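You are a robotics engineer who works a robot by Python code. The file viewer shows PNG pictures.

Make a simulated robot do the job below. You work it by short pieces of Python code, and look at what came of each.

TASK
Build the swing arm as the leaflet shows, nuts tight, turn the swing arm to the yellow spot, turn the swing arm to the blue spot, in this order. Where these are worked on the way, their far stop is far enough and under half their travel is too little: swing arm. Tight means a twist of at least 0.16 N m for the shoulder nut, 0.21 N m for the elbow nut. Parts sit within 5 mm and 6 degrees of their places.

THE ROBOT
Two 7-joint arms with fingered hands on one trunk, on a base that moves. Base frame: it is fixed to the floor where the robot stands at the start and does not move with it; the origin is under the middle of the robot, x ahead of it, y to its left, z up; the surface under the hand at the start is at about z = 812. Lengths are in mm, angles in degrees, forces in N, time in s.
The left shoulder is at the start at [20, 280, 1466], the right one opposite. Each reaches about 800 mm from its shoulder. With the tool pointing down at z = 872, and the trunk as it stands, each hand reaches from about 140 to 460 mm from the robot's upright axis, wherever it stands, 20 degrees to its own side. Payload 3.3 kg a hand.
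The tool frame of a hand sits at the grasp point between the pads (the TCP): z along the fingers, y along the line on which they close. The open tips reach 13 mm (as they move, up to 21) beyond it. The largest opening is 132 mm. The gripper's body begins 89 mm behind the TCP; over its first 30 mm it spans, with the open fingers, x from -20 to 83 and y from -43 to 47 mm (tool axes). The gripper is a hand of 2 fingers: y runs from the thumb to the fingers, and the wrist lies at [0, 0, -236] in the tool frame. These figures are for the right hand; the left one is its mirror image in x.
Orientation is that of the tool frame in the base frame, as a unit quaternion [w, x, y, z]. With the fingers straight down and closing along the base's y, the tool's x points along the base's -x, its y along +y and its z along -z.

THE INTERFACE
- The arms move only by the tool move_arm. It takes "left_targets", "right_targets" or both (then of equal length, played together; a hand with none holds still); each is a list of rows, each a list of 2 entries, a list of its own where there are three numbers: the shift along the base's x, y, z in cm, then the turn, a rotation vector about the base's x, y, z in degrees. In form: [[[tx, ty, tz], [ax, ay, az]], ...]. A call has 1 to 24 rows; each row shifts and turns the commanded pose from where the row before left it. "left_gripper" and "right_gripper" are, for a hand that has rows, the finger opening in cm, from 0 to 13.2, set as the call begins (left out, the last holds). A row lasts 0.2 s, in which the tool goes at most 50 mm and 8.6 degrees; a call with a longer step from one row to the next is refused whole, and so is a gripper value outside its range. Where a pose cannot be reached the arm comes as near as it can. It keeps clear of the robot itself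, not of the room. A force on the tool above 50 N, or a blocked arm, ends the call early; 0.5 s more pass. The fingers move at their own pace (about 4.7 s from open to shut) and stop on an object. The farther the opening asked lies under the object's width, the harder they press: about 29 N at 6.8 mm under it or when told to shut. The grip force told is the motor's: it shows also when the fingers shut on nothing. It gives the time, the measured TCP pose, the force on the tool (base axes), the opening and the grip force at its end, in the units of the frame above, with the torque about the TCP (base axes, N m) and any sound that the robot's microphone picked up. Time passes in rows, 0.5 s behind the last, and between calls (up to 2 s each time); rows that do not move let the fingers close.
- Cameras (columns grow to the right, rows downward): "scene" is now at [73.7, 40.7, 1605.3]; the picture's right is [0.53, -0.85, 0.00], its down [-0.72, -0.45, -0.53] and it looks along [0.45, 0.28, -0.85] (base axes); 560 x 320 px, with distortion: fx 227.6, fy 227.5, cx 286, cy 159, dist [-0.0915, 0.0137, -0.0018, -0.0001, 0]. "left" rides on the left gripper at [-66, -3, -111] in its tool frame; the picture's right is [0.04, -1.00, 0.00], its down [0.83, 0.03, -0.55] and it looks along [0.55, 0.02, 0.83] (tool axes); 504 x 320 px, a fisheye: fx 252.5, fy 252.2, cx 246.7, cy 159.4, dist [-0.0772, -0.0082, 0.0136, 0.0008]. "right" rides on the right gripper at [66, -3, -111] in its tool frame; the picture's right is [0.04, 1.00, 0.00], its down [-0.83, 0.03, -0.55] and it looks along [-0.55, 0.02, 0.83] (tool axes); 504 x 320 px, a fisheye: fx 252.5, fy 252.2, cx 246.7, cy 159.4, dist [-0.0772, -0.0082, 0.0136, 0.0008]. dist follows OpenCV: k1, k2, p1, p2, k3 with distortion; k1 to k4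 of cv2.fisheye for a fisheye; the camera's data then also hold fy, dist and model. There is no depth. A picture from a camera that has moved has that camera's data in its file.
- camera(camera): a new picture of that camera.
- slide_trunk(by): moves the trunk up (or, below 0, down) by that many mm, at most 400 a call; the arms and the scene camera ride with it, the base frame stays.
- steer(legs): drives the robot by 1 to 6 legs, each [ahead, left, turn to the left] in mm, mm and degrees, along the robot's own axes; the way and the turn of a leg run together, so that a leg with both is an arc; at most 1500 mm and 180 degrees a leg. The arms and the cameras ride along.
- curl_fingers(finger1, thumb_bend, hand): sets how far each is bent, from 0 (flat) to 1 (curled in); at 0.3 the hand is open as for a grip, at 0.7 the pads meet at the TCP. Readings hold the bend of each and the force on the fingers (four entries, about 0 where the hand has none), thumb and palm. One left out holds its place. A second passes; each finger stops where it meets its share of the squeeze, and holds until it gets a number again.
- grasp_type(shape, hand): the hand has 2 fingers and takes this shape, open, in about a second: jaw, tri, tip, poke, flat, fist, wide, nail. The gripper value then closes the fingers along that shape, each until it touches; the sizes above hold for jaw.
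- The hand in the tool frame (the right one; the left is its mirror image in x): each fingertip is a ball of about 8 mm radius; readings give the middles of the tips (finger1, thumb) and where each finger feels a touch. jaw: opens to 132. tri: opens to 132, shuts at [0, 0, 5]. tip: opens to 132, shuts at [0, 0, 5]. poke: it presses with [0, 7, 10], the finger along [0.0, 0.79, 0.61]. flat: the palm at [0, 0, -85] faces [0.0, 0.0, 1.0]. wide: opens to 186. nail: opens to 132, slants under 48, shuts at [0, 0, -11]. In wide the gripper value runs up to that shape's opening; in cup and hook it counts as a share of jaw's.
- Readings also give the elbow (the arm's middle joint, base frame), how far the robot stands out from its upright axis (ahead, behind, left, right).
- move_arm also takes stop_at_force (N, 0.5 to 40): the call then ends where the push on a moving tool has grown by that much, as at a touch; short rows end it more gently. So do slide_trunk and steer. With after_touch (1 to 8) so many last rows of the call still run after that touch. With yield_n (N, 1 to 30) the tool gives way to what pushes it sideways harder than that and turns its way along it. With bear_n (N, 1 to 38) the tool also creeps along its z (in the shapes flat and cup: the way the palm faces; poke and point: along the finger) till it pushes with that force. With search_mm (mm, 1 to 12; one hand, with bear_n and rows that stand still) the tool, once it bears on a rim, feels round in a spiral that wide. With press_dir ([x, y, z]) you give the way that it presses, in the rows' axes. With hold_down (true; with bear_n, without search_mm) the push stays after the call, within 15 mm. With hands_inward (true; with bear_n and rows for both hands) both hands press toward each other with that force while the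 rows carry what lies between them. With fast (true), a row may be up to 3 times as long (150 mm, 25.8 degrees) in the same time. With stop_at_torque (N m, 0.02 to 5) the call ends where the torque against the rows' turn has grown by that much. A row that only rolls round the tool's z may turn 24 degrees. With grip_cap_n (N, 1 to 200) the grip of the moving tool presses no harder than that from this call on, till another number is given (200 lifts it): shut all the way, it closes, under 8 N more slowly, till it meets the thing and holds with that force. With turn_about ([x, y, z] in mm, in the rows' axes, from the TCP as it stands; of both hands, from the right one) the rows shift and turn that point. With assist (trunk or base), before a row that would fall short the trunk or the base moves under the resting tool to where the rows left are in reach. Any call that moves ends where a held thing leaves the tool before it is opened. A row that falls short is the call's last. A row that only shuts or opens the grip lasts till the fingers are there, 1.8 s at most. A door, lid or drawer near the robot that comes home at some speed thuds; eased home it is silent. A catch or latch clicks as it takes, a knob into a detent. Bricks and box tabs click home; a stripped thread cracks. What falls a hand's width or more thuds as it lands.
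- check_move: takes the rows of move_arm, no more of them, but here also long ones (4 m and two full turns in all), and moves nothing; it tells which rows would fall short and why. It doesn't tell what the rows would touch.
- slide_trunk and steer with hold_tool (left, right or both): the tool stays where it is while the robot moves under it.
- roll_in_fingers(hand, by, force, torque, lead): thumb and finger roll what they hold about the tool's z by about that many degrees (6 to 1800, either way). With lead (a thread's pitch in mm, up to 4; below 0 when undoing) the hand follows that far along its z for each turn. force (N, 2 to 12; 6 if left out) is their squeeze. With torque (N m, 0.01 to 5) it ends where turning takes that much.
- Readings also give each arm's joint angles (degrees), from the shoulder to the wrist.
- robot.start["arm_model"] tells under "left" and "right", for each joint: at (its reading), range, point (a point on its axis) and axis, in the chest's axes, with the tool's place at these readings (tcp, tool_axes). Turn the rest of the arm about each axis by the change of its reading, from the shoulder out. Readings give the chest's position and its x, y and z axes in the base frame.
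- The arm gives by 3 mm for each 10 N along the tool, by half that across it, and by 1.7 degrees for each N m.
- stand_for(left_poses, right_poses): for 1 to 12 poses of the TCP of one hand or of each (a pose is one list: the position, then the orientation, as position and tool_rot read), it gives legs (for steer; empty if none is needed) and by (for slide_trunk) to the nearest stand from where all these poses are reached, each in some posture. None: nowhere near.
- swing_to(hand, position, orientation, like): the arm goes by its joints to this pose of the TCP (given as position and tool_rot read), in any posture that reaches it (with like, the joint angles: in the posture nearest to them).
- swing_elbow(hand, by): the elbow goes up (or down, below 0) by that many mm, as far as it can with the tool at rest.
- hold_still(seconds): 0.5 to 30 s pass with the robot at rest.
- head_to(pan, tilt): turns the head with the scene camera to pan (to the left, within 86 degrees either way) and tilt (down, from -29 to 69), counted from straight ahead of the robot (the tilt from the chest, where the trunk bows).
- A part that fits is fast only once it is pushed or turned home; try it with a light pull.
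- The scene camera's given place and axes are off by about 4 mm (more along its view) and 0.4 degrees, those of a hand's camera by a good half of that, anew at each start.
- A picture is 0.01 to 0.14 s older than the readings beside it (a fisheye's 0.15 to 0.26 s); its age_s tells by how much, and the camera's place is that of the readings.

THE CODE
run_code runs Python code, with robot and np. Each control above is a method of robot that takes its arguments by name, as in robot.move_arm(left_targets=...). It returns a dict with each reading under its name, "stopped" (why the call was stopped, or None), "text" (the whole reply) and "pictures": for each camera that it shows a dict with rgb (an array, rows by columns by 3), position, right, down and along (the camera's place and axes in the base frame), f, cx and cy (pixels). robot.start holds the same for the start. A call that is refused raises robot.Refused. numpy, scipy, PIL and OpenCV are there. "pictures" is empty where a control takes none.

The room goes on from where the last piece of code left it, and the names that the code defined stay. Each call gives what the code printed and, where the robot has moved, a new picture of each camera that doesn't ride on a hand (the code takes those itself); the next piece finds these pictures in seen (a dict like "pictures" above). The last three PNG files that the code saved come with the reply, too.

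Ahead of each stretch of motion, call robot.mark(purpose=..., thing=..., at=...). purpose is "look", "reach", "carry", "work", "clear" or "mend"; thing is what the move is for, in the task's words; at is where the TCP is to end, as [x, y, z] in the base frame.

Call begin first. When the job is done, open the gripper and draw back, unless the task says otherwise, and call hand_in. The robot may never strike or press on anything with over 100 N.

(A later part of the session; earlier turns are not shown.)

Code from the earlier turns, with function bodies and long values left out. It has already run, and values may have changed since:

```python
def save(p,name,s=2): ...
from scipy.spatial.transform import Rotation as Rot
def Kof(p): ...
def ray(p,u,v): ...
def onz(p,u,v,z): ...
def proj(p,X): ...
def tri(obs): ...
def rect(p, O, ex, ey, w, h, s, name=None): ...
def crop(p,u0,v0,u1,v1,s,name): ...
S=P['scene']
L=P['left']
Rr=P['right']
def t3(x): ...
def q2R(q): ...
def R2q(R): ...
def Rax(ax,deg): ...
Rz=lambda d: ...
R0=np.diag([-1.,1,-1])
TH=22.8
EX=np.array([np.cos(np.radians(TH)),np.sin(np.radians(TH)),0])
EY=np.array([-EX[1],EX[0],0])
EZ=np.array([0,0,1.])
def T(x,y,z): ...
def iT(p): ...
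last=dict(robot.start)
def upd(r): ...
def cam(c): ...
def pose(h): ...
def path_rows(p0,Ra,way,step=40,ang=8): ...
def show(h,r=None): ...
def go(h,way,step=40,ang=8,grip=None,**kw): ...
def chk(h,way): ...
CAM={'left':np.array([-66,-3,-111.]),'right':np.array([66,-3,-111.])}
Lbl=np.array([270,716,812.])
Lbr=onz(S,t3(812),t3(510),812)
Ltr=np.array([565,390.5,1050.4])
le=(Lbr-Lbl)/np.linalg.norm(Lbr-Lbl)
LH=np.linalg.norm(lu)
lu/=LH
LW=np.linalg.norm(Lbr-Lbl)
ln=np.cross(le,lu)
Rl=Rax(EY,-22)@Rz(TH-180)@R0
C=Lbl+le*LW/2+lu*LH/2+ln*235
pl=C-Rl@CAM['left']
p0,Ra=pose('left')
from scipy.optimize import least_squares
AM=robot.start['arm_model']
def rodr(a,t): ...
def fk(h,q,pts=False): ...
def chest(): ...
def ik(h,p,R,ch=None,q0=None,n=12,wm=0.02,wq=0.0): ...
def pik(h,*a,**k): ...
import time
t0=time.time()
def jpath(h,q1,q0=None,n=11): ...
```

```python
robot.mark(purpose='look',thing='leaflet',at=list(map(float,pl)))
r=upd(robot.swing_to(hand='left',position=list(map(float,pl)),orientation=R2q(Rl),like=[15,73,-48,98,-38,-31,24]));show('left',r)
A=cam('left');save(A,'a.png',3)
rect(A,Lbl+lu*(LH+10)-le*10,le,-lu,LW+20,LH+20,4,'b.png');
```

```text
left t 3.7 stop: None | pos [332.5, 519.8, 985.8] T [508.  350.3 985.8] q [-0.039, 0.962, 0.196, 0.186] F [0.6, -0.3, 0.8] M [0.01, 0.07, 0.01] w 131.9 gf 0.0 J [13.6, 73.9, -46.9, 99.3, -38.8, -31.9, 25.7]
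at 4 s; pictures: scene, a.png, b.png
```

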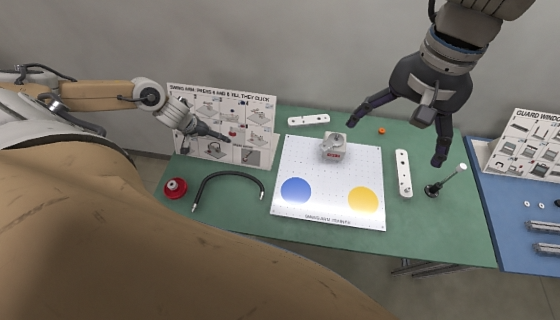

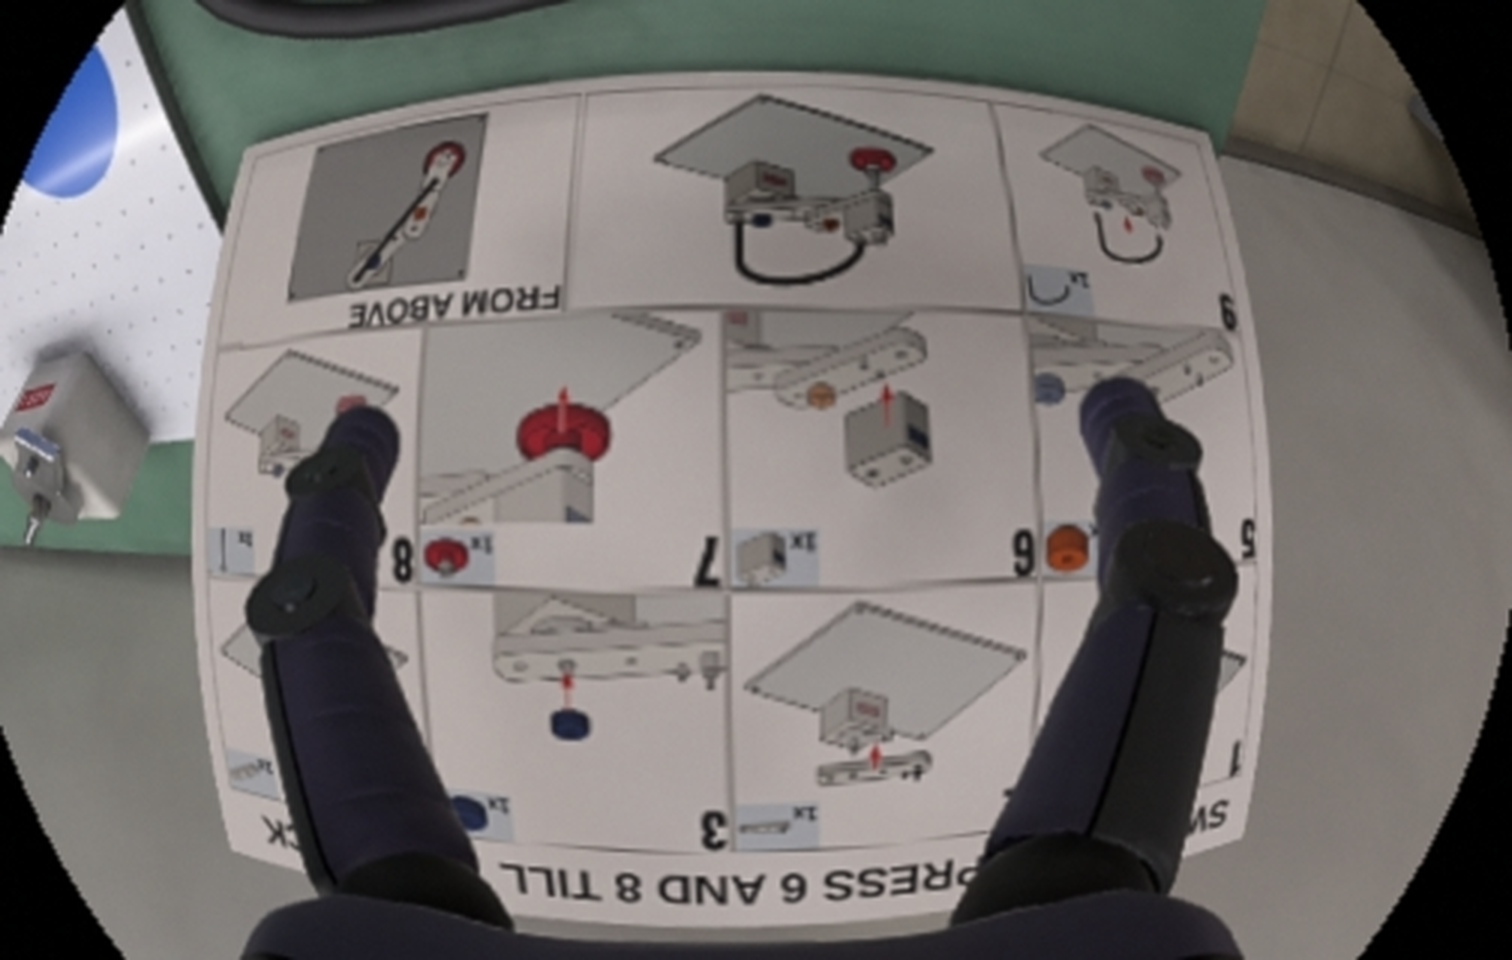

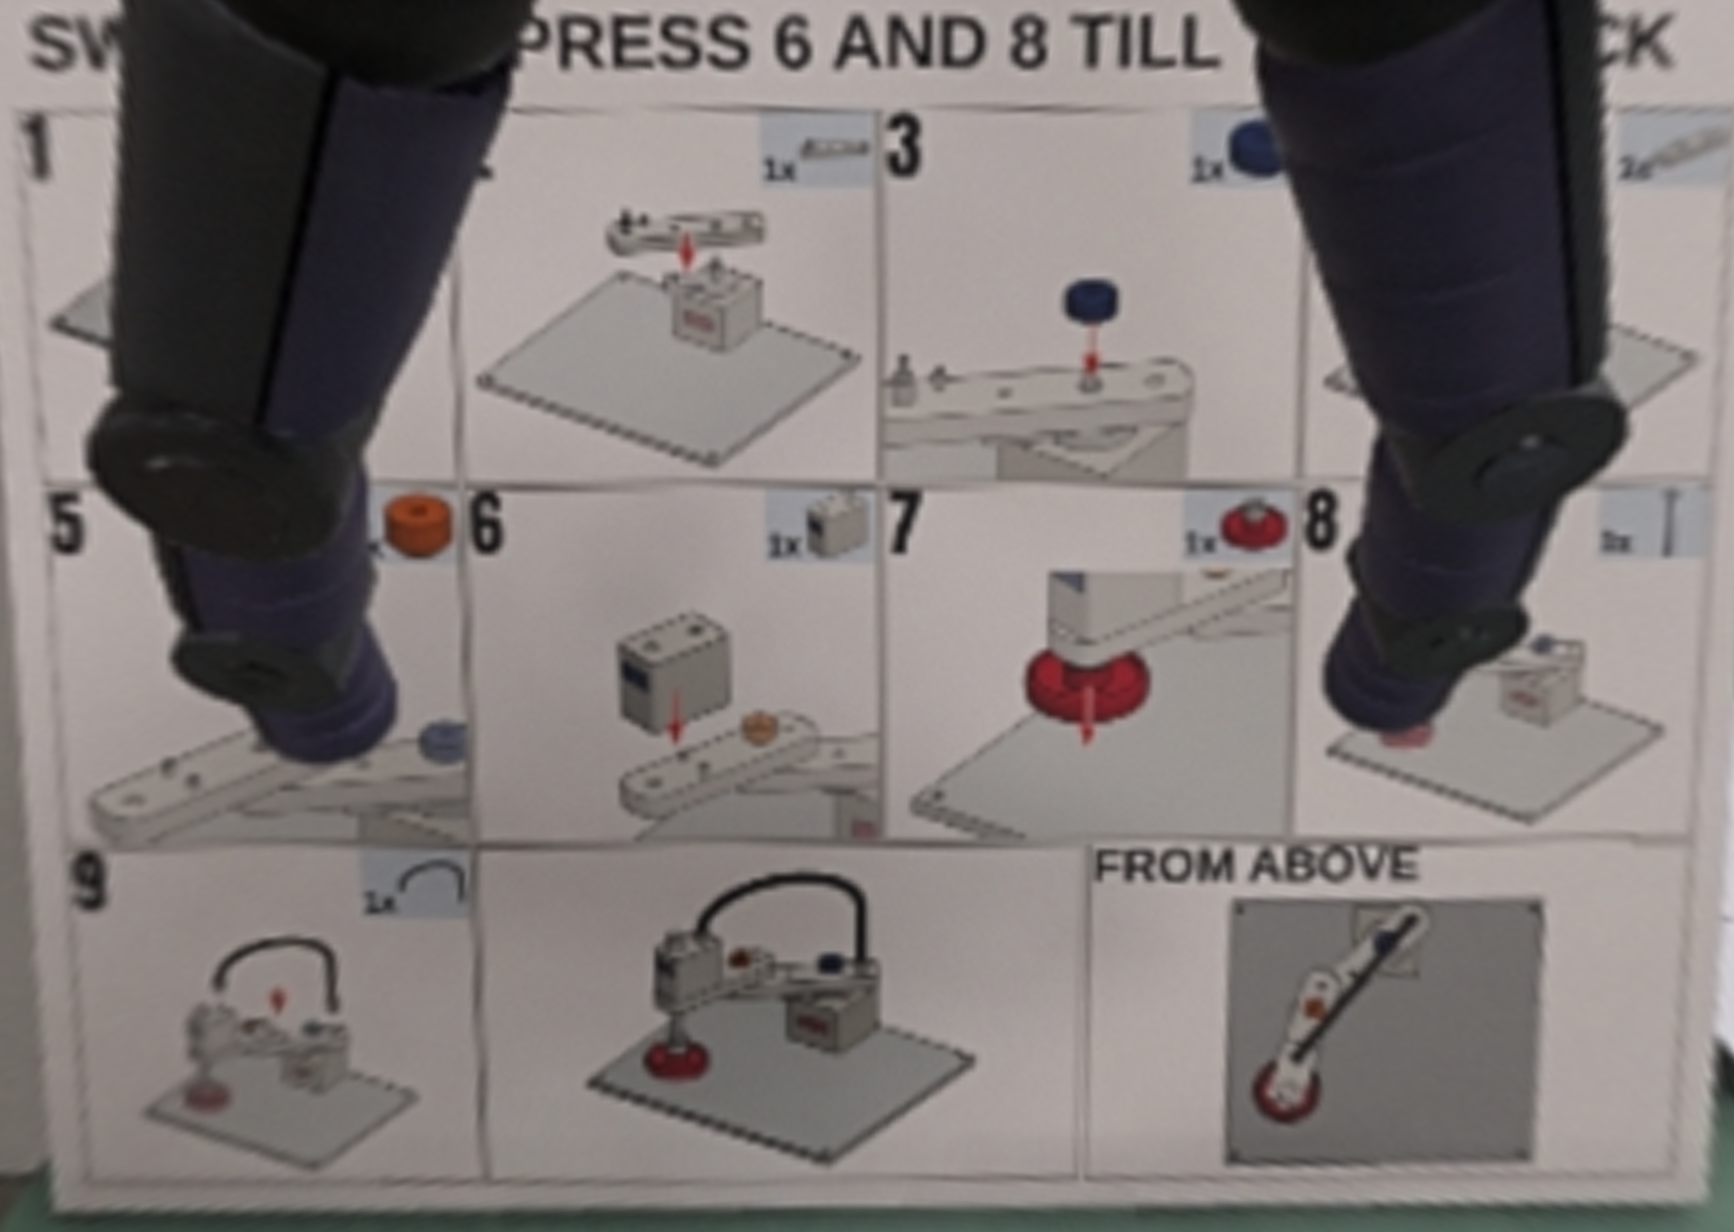

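```python
pl2=pl+le*135+lu*45-ln*35
chk('left',[(pl2,Rl)])
robot.mark(purpose='look',thing='leaflet',at=list(map(float,pl2)))
r=go('left',[(pl2,Rl)],step=35)
B=cam('left');save(B,'a.png',3)
rect(B,Lbl+lu*(LH-10)+le*195,le,-lu,230,280,5,'b.png');
```

```text
every row is in reach
left fingertips at the last pose, as now bent (base frame): [[460.0, 344.0, 997.0], [403.0, 482.0, 997.0]]
left t 5.1 stop: None | pos [428.8, 410.1, 1000.8] T [ 554.2  211.9 1000.8] q [-0.037, 0.963, 0.191, 0.185] F [-0.6, 0.3, 0.0] M [0.01, -0.01, 0.02] w 131.9 gf 0.0 J [34.0, 49.6, -45.9, 89.9, -63.9, -47.1, 33.7]
at 5 s; pictures: scene, a.png, b.png
```

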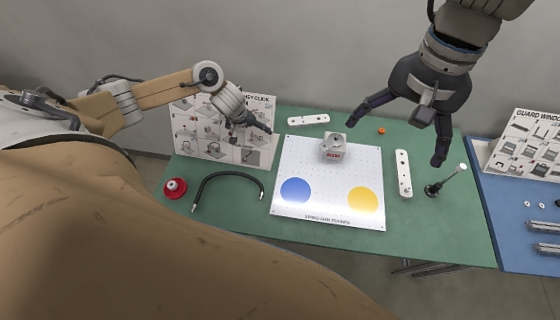

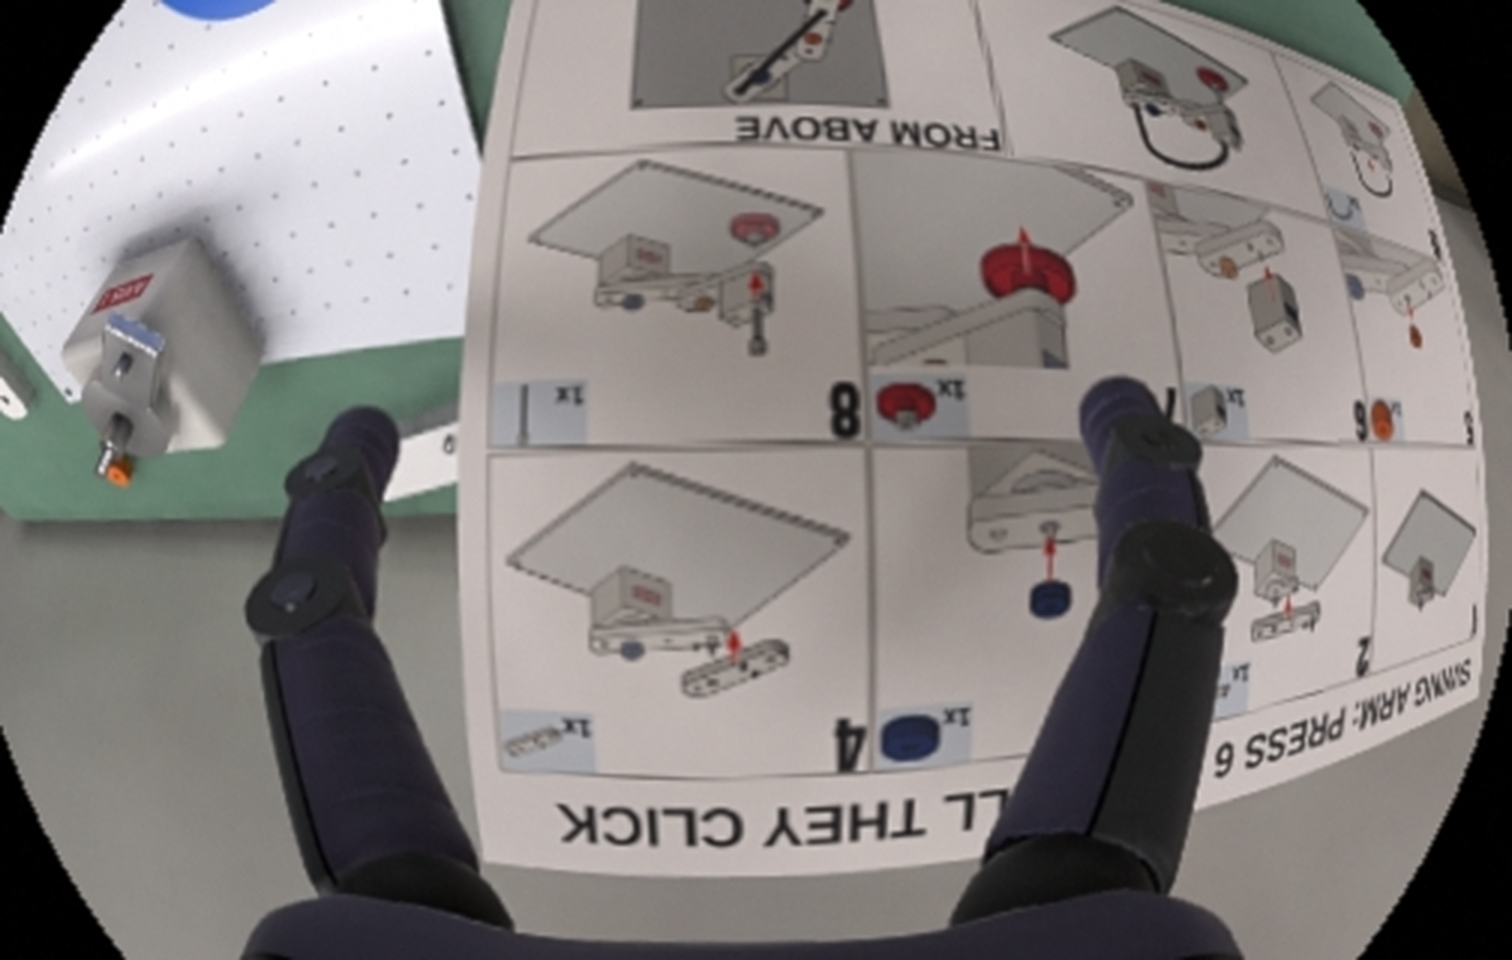

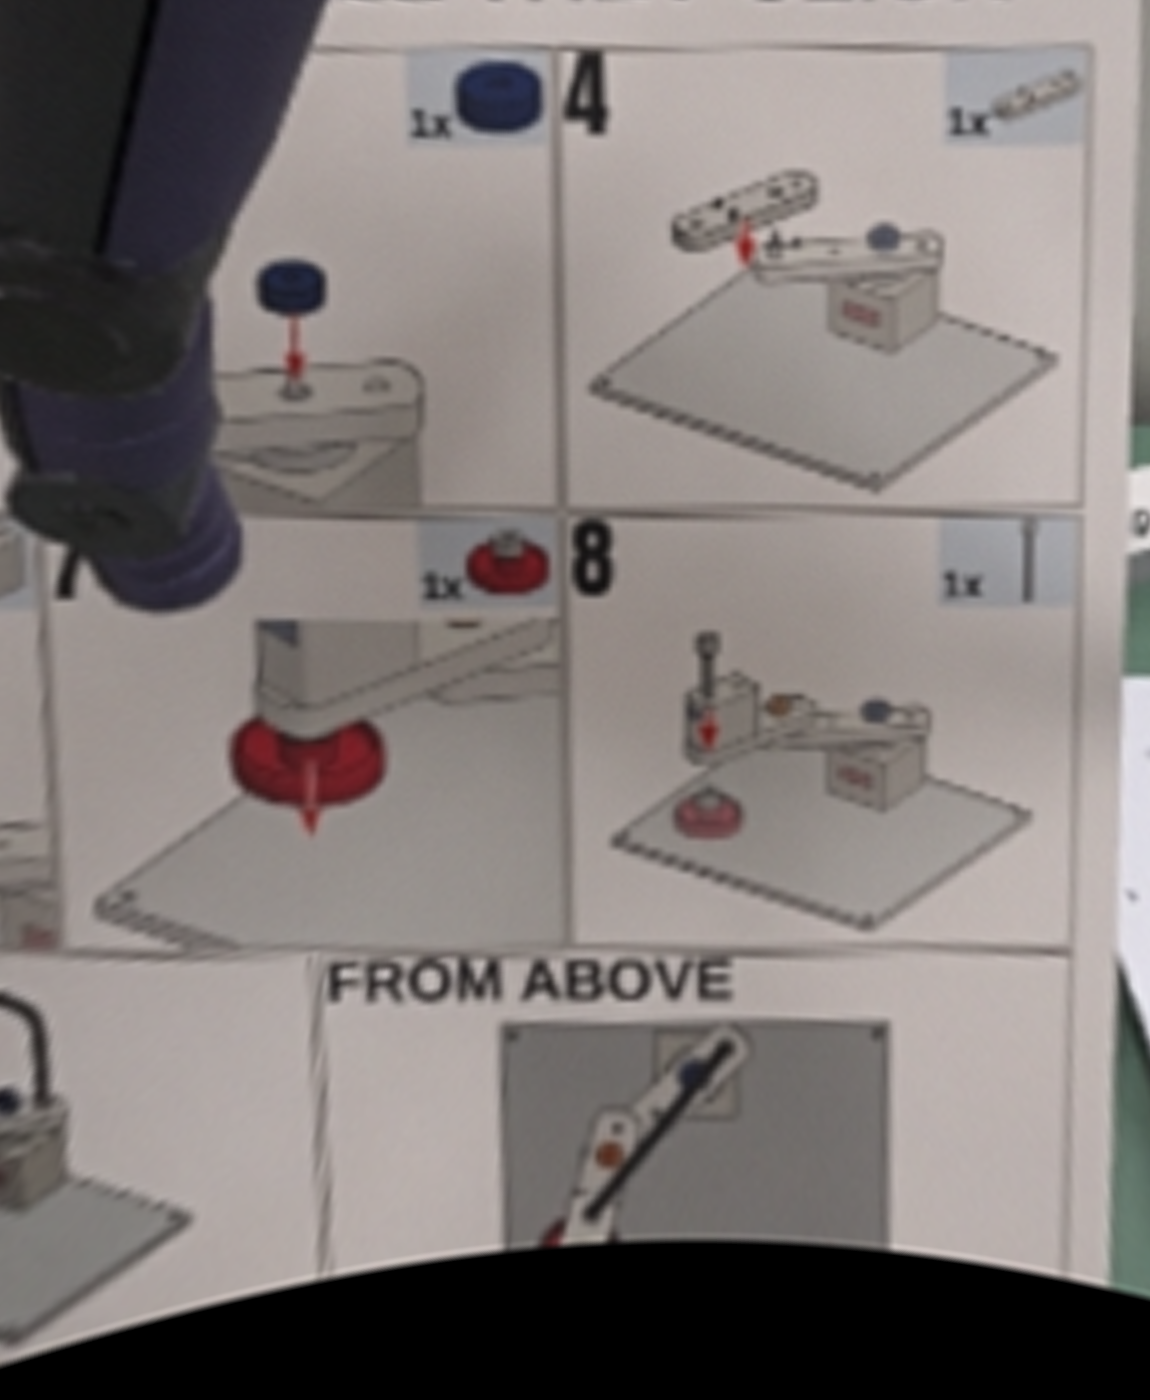

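```python
o,d=ray(L,t3(1295),t3(585));print([o+d*t for t in (500,550,600,650,700)])
for z in (700,800,900,1000):
    print(z,[onz(L,t3(u),t3(v),z)[:2] for u,v in [(1068,288),(1262,305),(1035,512),(1210,455),(1365,455)]])
for z in (200,300,400,500,600,700):
    print(z,[onz(L,t3(u),t3(v),z)[:2] for u,v in [(952,425),(865,380),(1185,215),(1130,230),(988,275),(985,400)]])
crop(Rr,340,60,504,200,8,'a.png');crop(L,270,50,504,300,5,'b.png')
rect(A,Lbl+lu*(95)+le*120,le,-lu,270,95,6,'c.png');
```

```text
[array([  78.6,   92.1, 1071. ]), array([  52. ,   58.6, 1045.2]), array([  25.4,   25. , 1019.4]), array([ -1.3,  -8.5, 993.6]), array([-27.9, -42.1, 967.8])]
700 [array([128.7, 127.4]), array([ 129.4, -132.4]), array([-131.9,  122. ]), array([ -63.9, -106.7]), array([ -71.1, -436.3])]
800 [array([163. , 175.2]), array([163.6, -43.3]), array([-56.1, 170.7]), array([  1.1, -21.7]), array([  -5. , -298.9])]
900 [array([197.4, 223. ]), array([197.8,  45.7]), array([ 19.7, 219.3]), array([66. , 63.3]), array([  61.2, -161.5])]
1000 [array([231.7, 270.7]), array([232.1, 134.8]), array([ 95.5, 267.9]), array([131. , 148.3]), array([127.3, -24.1])]
200 [array([-308.6,   78.9]), array([-216.9,  240.7]), array([ 114.2, -341.5]), array([  72.3, -223.8]), array([-26.4,  39.5]), array([-259.1,   22. ])]
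300 [array([-250.7,  109.8]), array([-167.1,  257.3]), array([ 134.6, -273.4]), array([  96.5, -166. ]), array([ 6.5, 73.9]), array([-205.6,   57.9])]
400 [array([-192.8,  140.7]), array([-117.4,  273.9]), array([ 155. , -205.2]), array([ 120.6, -108.3]), array([ 39.4, 108.3]), array([-152.1,   93.9])]
500 [array([-135. ,  171.6]), array([-67.6, 290.4]), array([ 175.5, -137.1]), array([144.7, -50.6]), array([ 72.2, 142.7]), array([-98.6, 129.8])]
600 [array([-77.1, 202.5]), array([-17.9, 307. ]), array([195.9, -68.9]), array([168.8,   7.1]), array([105.1, 177.1]), array([-45.2, 165.8])]
700 [array([-19.2, 233.4]), array([ 31.8, 323.6]), array([216.3,  -0.8]), array([193. ,  64.8]), array([138. , 211.5]), array([  8.3, 201.7])]
at 5 s; pictures: a.png, b.png, c.png
```

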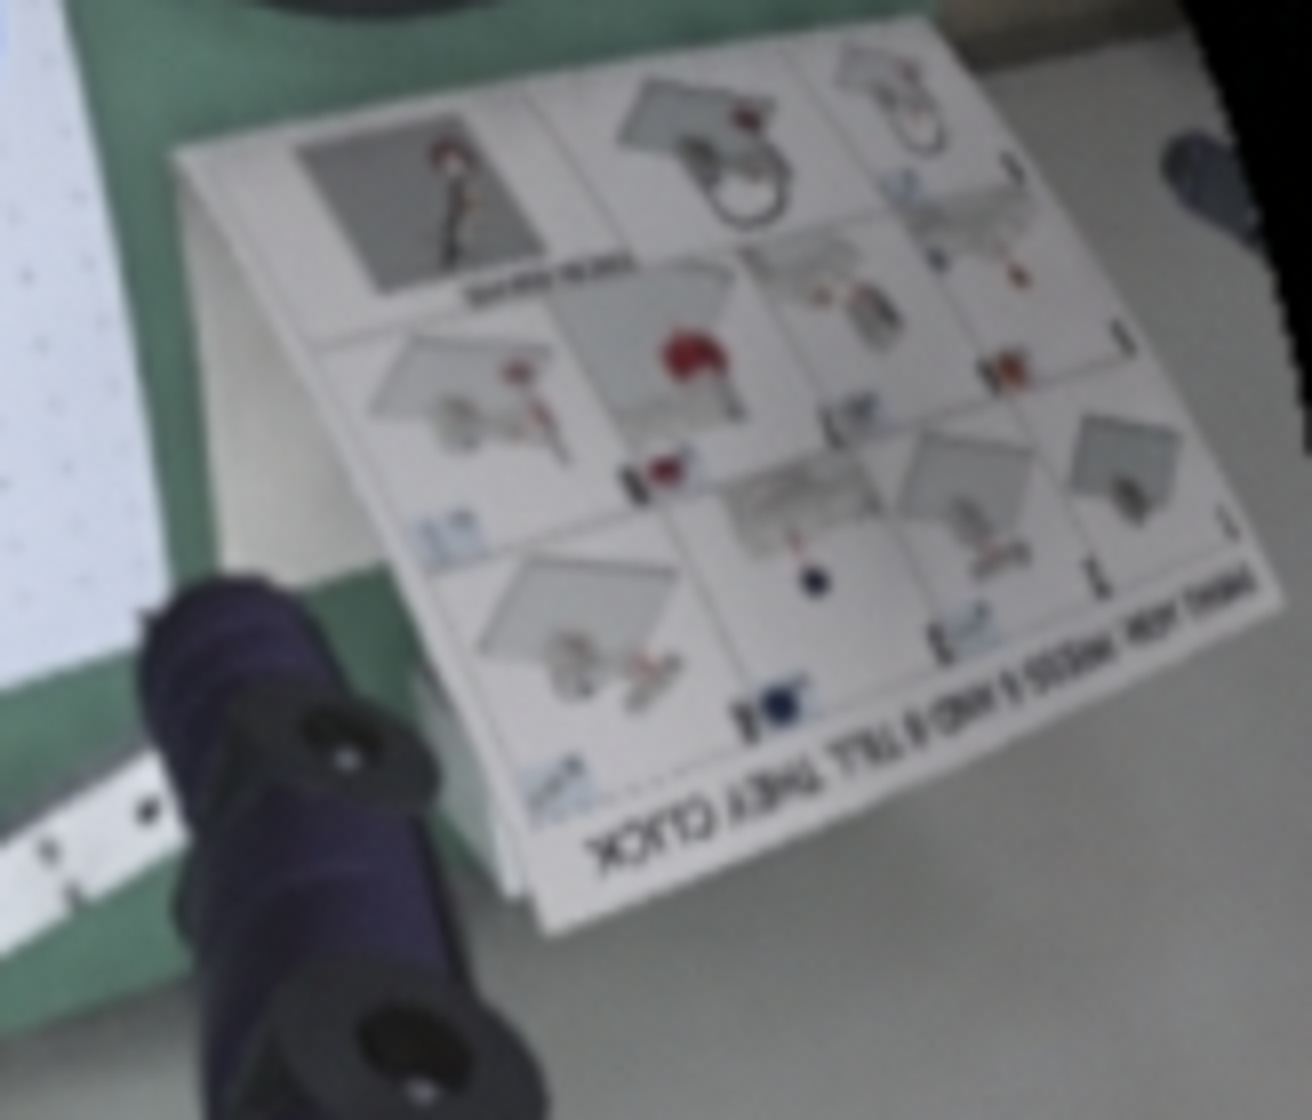

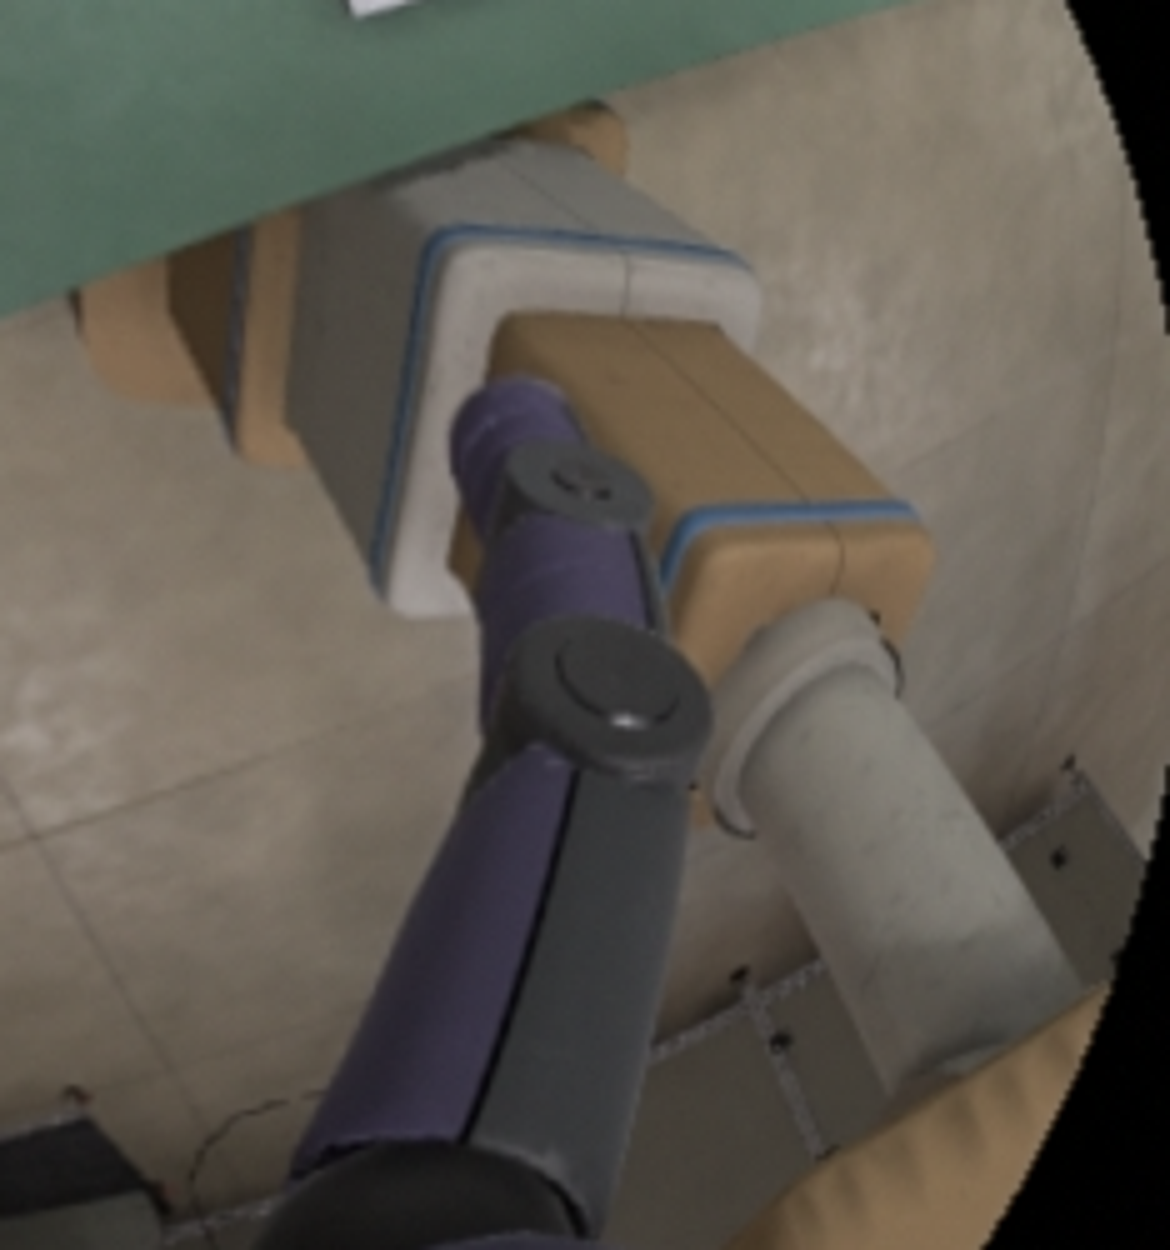

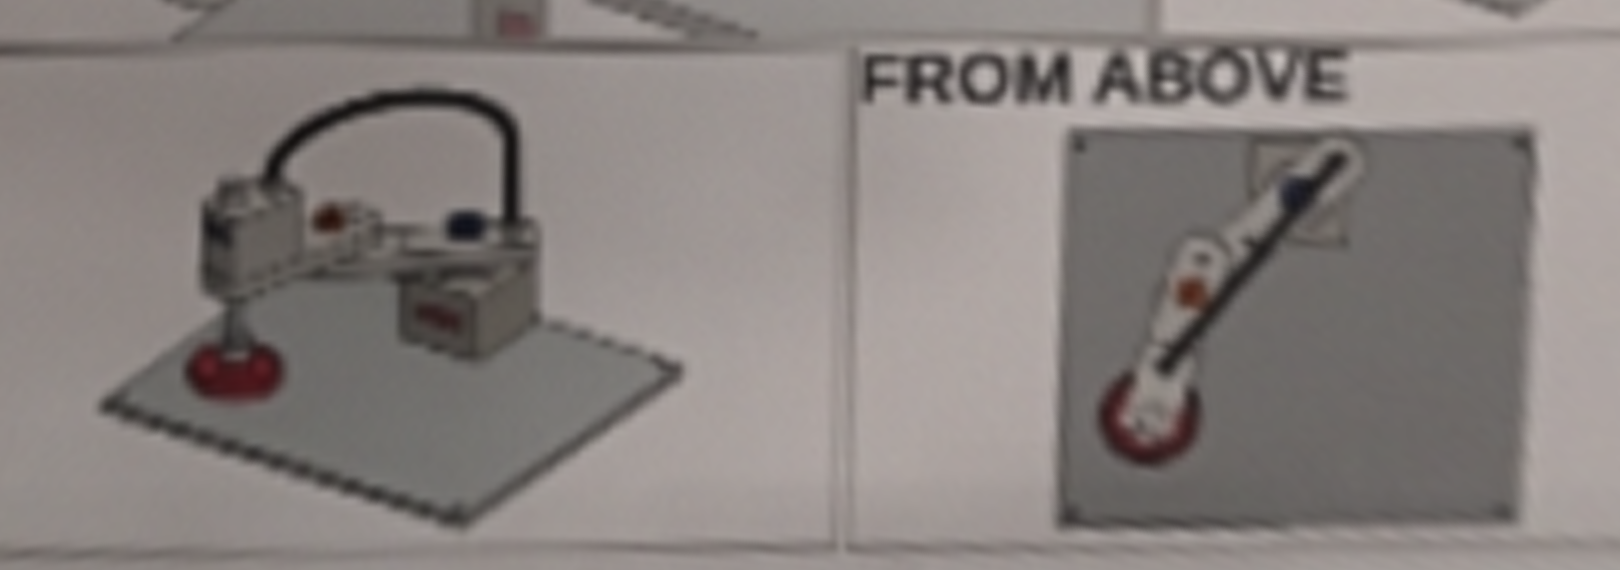

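```python
def margin_down(h,p,zdir=(0,0,-1),q0=None):
    rg=AM[h]['rg'][:6]; mid=rg.mean(1); hw=(rg[:,1]-rg[:,0])/2
    def f(q):
        a,B=fk(h,list(q)+[0]); m=hw-np.abs(q-mid)
        return np.concatenate([a-p,(B[:,2]-zdir)*200,2*np.exp(-m/12)])
    best=None
    for s in ([50,40,-60,60,-40,-60],[110,0,-90,70,-70,40],[20,100,0,90,-60,-40]):
        r=least_squares(f,s,bounds=(rg[:,0],rg[:,1]),max_nfev=40)
        e=np.linalg.norm(r.fun[:6]); m=np.min(hw-np.abs(r.x-mid))
        if best is None or r.cost<best[0]: best=(r.cost,e,m,r.x)
    return best
print(margin_down('left',np.array([450,200,-350])))
print(ik('right',[450,-200,-350],R0,ch=(np.zeros(3),np.eye(3)))[0])
for dz in (-470,-370,-270,-170):
    print('dz',dz,' y=',list(range(-100,701,100)))
    for x in (550,500,450,400,350,300,200):
        row=[]
        for y in range(-100,701,100):
            b=margin_down('left',np.array([x,y,dz])); row.append('%3d'%b[2] if b[1]<1.5 else '  .')
        print(x,' '.join(row))
```

```text
(np.float64(0.0942138809306168), np.float64(0.0044090832681100015), np.float64(22.42144208290666), array([  99.7,   13.2, -123.8,   74.6,  -61.6,   17.4]))
(array([  98.3,   12.8, -120.8,   73.3,  -64.5,   15.9,   61.8]), np.float64(0.004715771477484667), np.float64(19.520655683730638), np.float64(0.2777275146660089))
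dz -470  y= [-100, 0, 100, 200, 300, 400, 500, 600, 700]
550   .   .   .   .   .   .   .   .   .
500   .   .   .  21  27  28   .   .   .
450   .   .  15  25  26  25  25   .   .
400   .   3  21  26  27  27  28   0   .
350   .   6  24  26  26  28  29  29   .
300   .   9  24  25  26  28  29  31   1
200   0   8  21  20  18  24  34  36  37
dz -370  y= [-100, 0, 100, 200, 300, 400, 500, 600, 700]
550   .   .   .  17  24  10   .   .   .
500   .   .   0  19  19  16  23   .   .
450   .   .  18  22  21  20  18  24   .
400   .   4  23  23  22  20  19  17   .
350   .   8  24  24  21  19  18  17  24
300   .   9  25  23  20  18  15  16  11
200   .   5  15   2   0   7  22  36  13
dz -270  y= [-100, 0, 100, 200, 300, 400, 500, 600, 700]
550   .   .   .   .   .  15   .   .   .
500   .   .   6  16  15  12   .   .   .
450   .   .  19  20  18  14  10   .   .
400   .   5  24  22  18  14  10   7   .
350   .  10  26  23  18  12   7  19  15
300   .  11  28  17  14   9  24  25  16
200   .   8   6   .   .   .  15  27  30
dz -170  y= [-100, 0, 100, 200, 300, 400, 500, 600, 700]
550   .   .   .   .   7   8   .   .   .
500   .   .   .   8   6   .   .   .   .
450   .   .  16  16  13   7   0   7   .
400   .   4  23  20  15   8   7   4   .
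350   .  10  27  22  15   7  13  12  12
300   .  13  29  18  15  15  16  16  14
200   .  14   8   .   .   0  16  16  19
at 5 s; pictures: none, as the robot has not moved
```

```python
for u,v in [(1175,822),(1238,830),(1420,802),(1215,795)]:
    print([iT(onz(S,t3(u),t3(v),z)) for z in (0,50)])
print('edge',[iT(onz(L,t3(u),t3(v),812)) for u,v in [(526,466),(855,325),(1160,212),(1435,130)]])
print('edge',[iT(onz(Rr,t3(u),t3(v),812)) for u,v in [(220,322),(500,140),(850,3)]])
# stud tip, pin tip
print('stud',[ (iT(X),e) for X,e in [tri([(A,t3(30),t3(542)),(B,t3(101),t3(473)),(Rr,t3(903),t3(496)),(S,t3(1011),t3(404))])]])
print('pin',[ (iT(X),e) for X,e in [tri([(A,t3(22),t3(480)),(B,t3(118),t3(374)),(Rr,t3(937),t3(427)),(S,t3(972),t3(436))])]])
print('orange',[ (iT(X),e) for X,e in [tri([(B,t3(118),t3(477)),(Rr,t3(724),t3(600)),(S,t3(1145),t3(391))])]])
for k,(u,v) in {'cablehole':(1205,462),'shoulder':(1208,489),'pinhole':(1212,526),'pin':(1205,551),'elbow':(1218,573)}.items(): print(k,iT(onz(S,t3(u),t3(v),835)))
for k,(u,v) in {'cablehole':(615,541),'shoulder':(597,509),'pinhole':(570,462),'pin':(565,424),'elbow':(539,405)}.items(): print(k,iT(onz(Rr,t3(u),t3(v),835)))
print('rod base',iT(onz(S,t3(1296),t3(574),815)),iT(onz(Rr,t3(461),t3(452),815)))
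print([iT(onz(S,t3(1387),t3(499),z)) for z in (950,1000,1050)])
print(iT(Lbl),iT(Lbr),iT(Ltr))
crop(B,0,60,110,180,10,'a.png');crop(S,380,130,520,290,7,'b.png');crop(Rr,120,110,260,215,9,'c.png')
```

```text
[array([ 305.3, -654.2,    0. ]), array([ 298.4, -633.5,   50. ])]
[array([ 305.4, -795.2,    0. ]), array([ 298.5, -770.1,   50. ])]
[array([  411.7, -1237. ,    -0. ]), array([  401.5, -1198.2,    50. ])]
[array([ 373.5, -748. ,    0. ]), array([ 364.5, -724.5,   50. ])]
edge [array([259.9, 563.9, 812. ]), array([259.2, 271.9, 812. ]), array([259.2,   1.4, 812. ]), array([ 256.8, -412.6,  812. ])]
edge [array([ 254.7, -707.8,  812. ]), array([ 251.5, -320.7,  812. ]), array([247.7, -10. , 812. ])]
stud [(array([637. , -98.7, 930.4]), [2.2, 2.3, 6.5, 5.0])]
pin [(array([592.5, -55.1, 913.8]), [4.1, 3.7, 6.6, 5.0])]
orange [(array([ 785.4, -316.4,  819.3]), [2.2, 6.8, 6.0])]
cablehole [ 658.4 -380.8  835. ]
shoulder [ 614.3 -380.4  835. ]
pinhole [ 557.2 -379.9  835. ]
pin [ 518.7 -366.9  835. ]
elbow [ 489.8 -380.9  835. ]
cablehole [ 655.2 -391.5  835. ]
shoulder [ 612.8 -390.8  835. ]
pinhole [ 554.1 -390.9  835. ]
pin [ 515.2 -376.2  835. ]
elbow [ 488.1 -390.2  835. ]
rod base [ 514.3 -496.6  815. ] [ 511.7 -503.8  815. ]
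[array([ 556. , -540.6,  950. ]), array([ 520. , -498.7, 1000. ]), array([ 484. , -456.7, 1050. ])]
[526.4 555.4 812. ] [510.1 142.2 812. ] [ 672.2  141.  1050.4]
at 5 s; pictures: a.png, b.png, c.png
```

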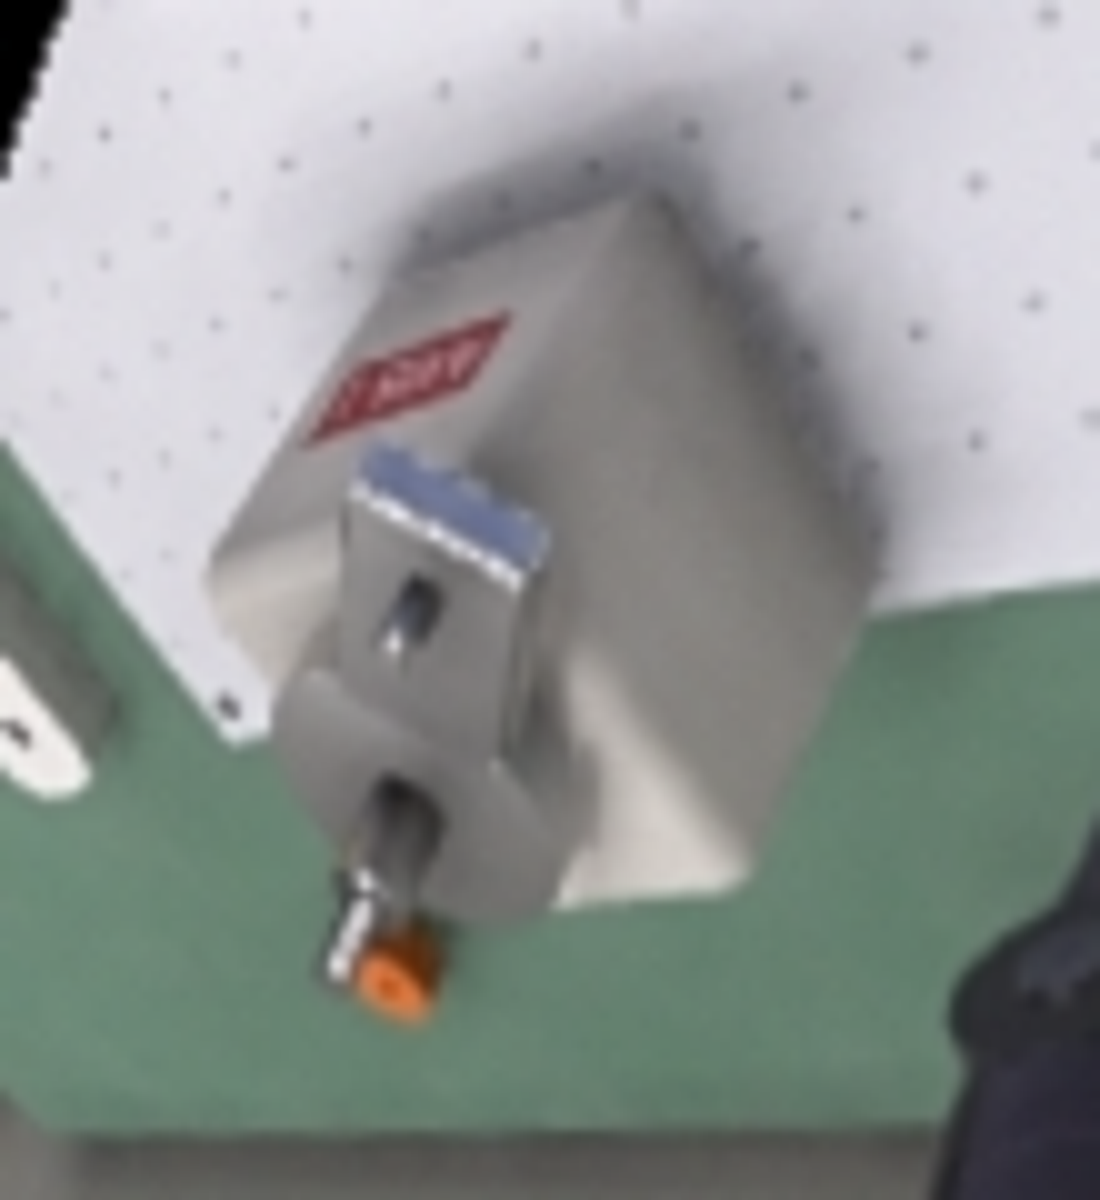

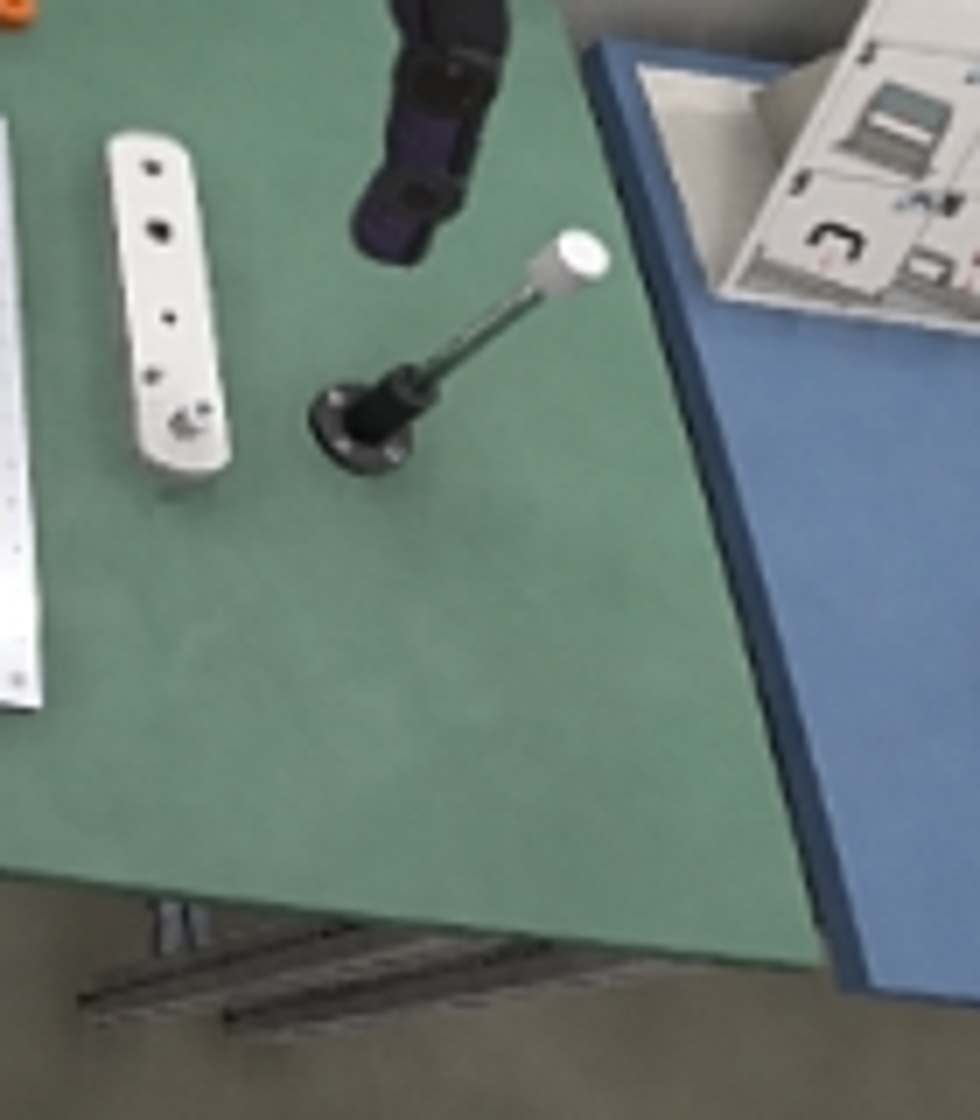

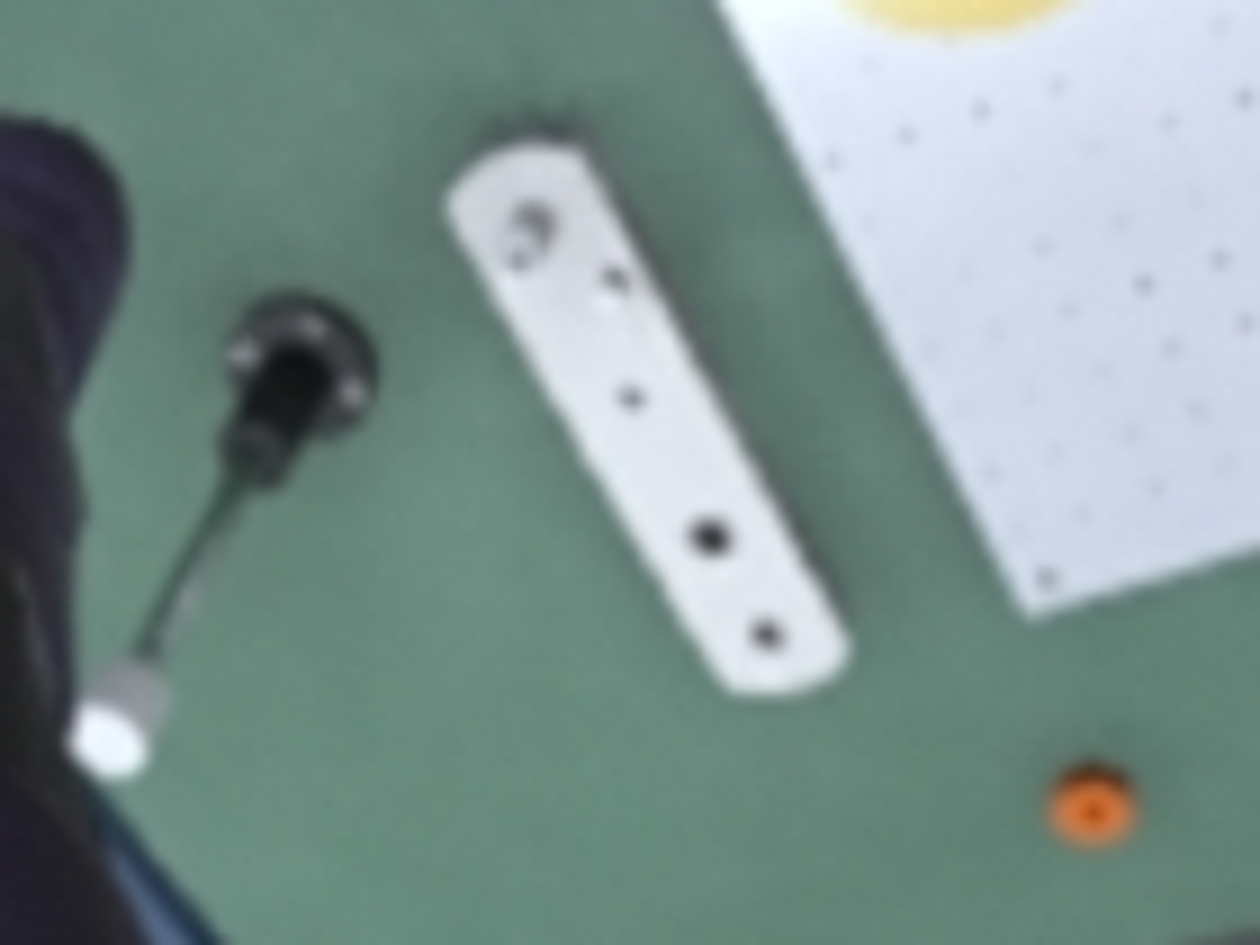

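```python
def Rd(yaw): # tool down, tool x along table direction yaw
    return Rz(TH+yaw-180)@R0
def stand(X,Y,hd,z): return (T(X,Y,z),Rz(TH+hd))
def rep(h,st,items,q0=None,n=6):
    for nm,p,R in items:
        o=ik(h,p,R,ch=st,n=n,q0=q0); q,e,m,c=o[0]; print(' ',nm,st[1].T@(p-st[0]),q,'err %.1f m %.0f'%(e,m))
for st in [(100,-250,-35,1290),(100,-200,-40,1290),(100,-170,-45,1290)]:
    print(st)
    rep('left',stand(*st),[('pickA',T(555,-385,825),Rd(0)),('placeA',T(595,-58,915),Rd(-45)),('hovA',T(595,-58,1000),Rd(-45)),('pickB',T(555,-385,825),Rd(180)),('placeB',T(595,-58,915),Rd(135)),('hovB',T(595,-58,1000),Rd(135))])
p0,Ra=pose('right');chk('right',[(p0+[-30,-280,-30],Ra)])
```

```text
(100, -250, -35, 1290)
  pickA [ 450.1  150.4 -465. ] [ 70.1   0.5 -90.9  35.5 -73.1 -10.4  68.6] err 0.0 m 11
  placeA [ 295.4  441.2 -375. ] [  93.3   70.6 -112.8  109.4  -71.1   -5.2   27.7] err 0.0 m 13
  hovA [ 295.4  441.2 -290. ] [-35.9 124.7  13.4 118.3 -53.3  12.3  37.5] err 0.0 m 22
  pickB [ 450.1  150.4 -465. ] [  76.8    0.2 -113.6   44.4  -63.9    7.1  -96.5] err 0.0 m 20
  placeB [ 295.4  441.2 -375. ] [  95.2   70.4 -115.4  109.5  -70.1   -4.8 -152.1] err 0.0 m 14
  hovB [ 295.4  441.2 -290. ] [ -35.4  125.9   11.7  118.4  -51.5   12.6 -142.2] err 0.0 m 21
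(100, -200, -40, 1290)
  pickA [ 467.5  150.8 -465. ] [ 50.5  -3.2 -17.6  33.4 -60.  -76.5  23. ] err 0.0 m 20
  placeA [ 287.9  427.  -375. ] [  93.5   70.1 -113.3  113.2  -71.1   -6.4   36.7] err 0.0 m 13
  hovA [ 287.9  427.  -290. ] [-36.  125.   14.7 121.9 -53.5  10.7  46. ] err 0.0 m 22
  pickB [ 467.5  150.8 -465. ] [  76.4   -6.  -121.5   31.5  -61.7   17.2  -94.4] err 0.0 m 17
  placeB [ 287.9  427.  -375. ] [  94.7   70.  -115.   113.3  -70.4   -6.3 -143.2] err 0.0 m 14
  hovB [ 287.9  427.  -290. ] [ -35.6  125.7   13.7  122.   -52.5   10.9 -133.8] err 0.0 m 21
(100, -170, -45, 1290)
  pickA [ 473.8  169.7 -465. ] [ 49.6  -1.8 -14.1  34.7 -57.5 -78.4  22.5] err 0.0 m 21
  placeA [ 270.8  429.2 -375. ] [  92.    73.4 -111.6  116.9  -72.1   -8.    42.1] err 0.0 m 12
  hovA [ 270.8  429.2 -290. ] [-31.9 123.1  11.1 125.5 -54.    9.1  51.1] err 0.0 m 18
  pickB [ 473.8  169.7 -465. ] [ 39.8 -12.2 -13.5  48.1  36.3 -89.4 116.8] err 0.0 m 11
  placeB [ 270.8  429.2 -375. ] [  92.9   73.3 -112.8  116.9  -71.7   -7.9 -137.9] err 0.0 m 12
  hovB [ 270.8  429.2 -290. ] [ -31.7  123.6   10.4  125.6  -53.3    9.2 -128.9] err 0.0 m 18
every row is in reach
right fingertips at the last pose, as now bent (base frame): [[316.0, -203.0, 1286.0], [316.0, -351.0, 1286.0]]
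at 5 s; pictures: scene
```

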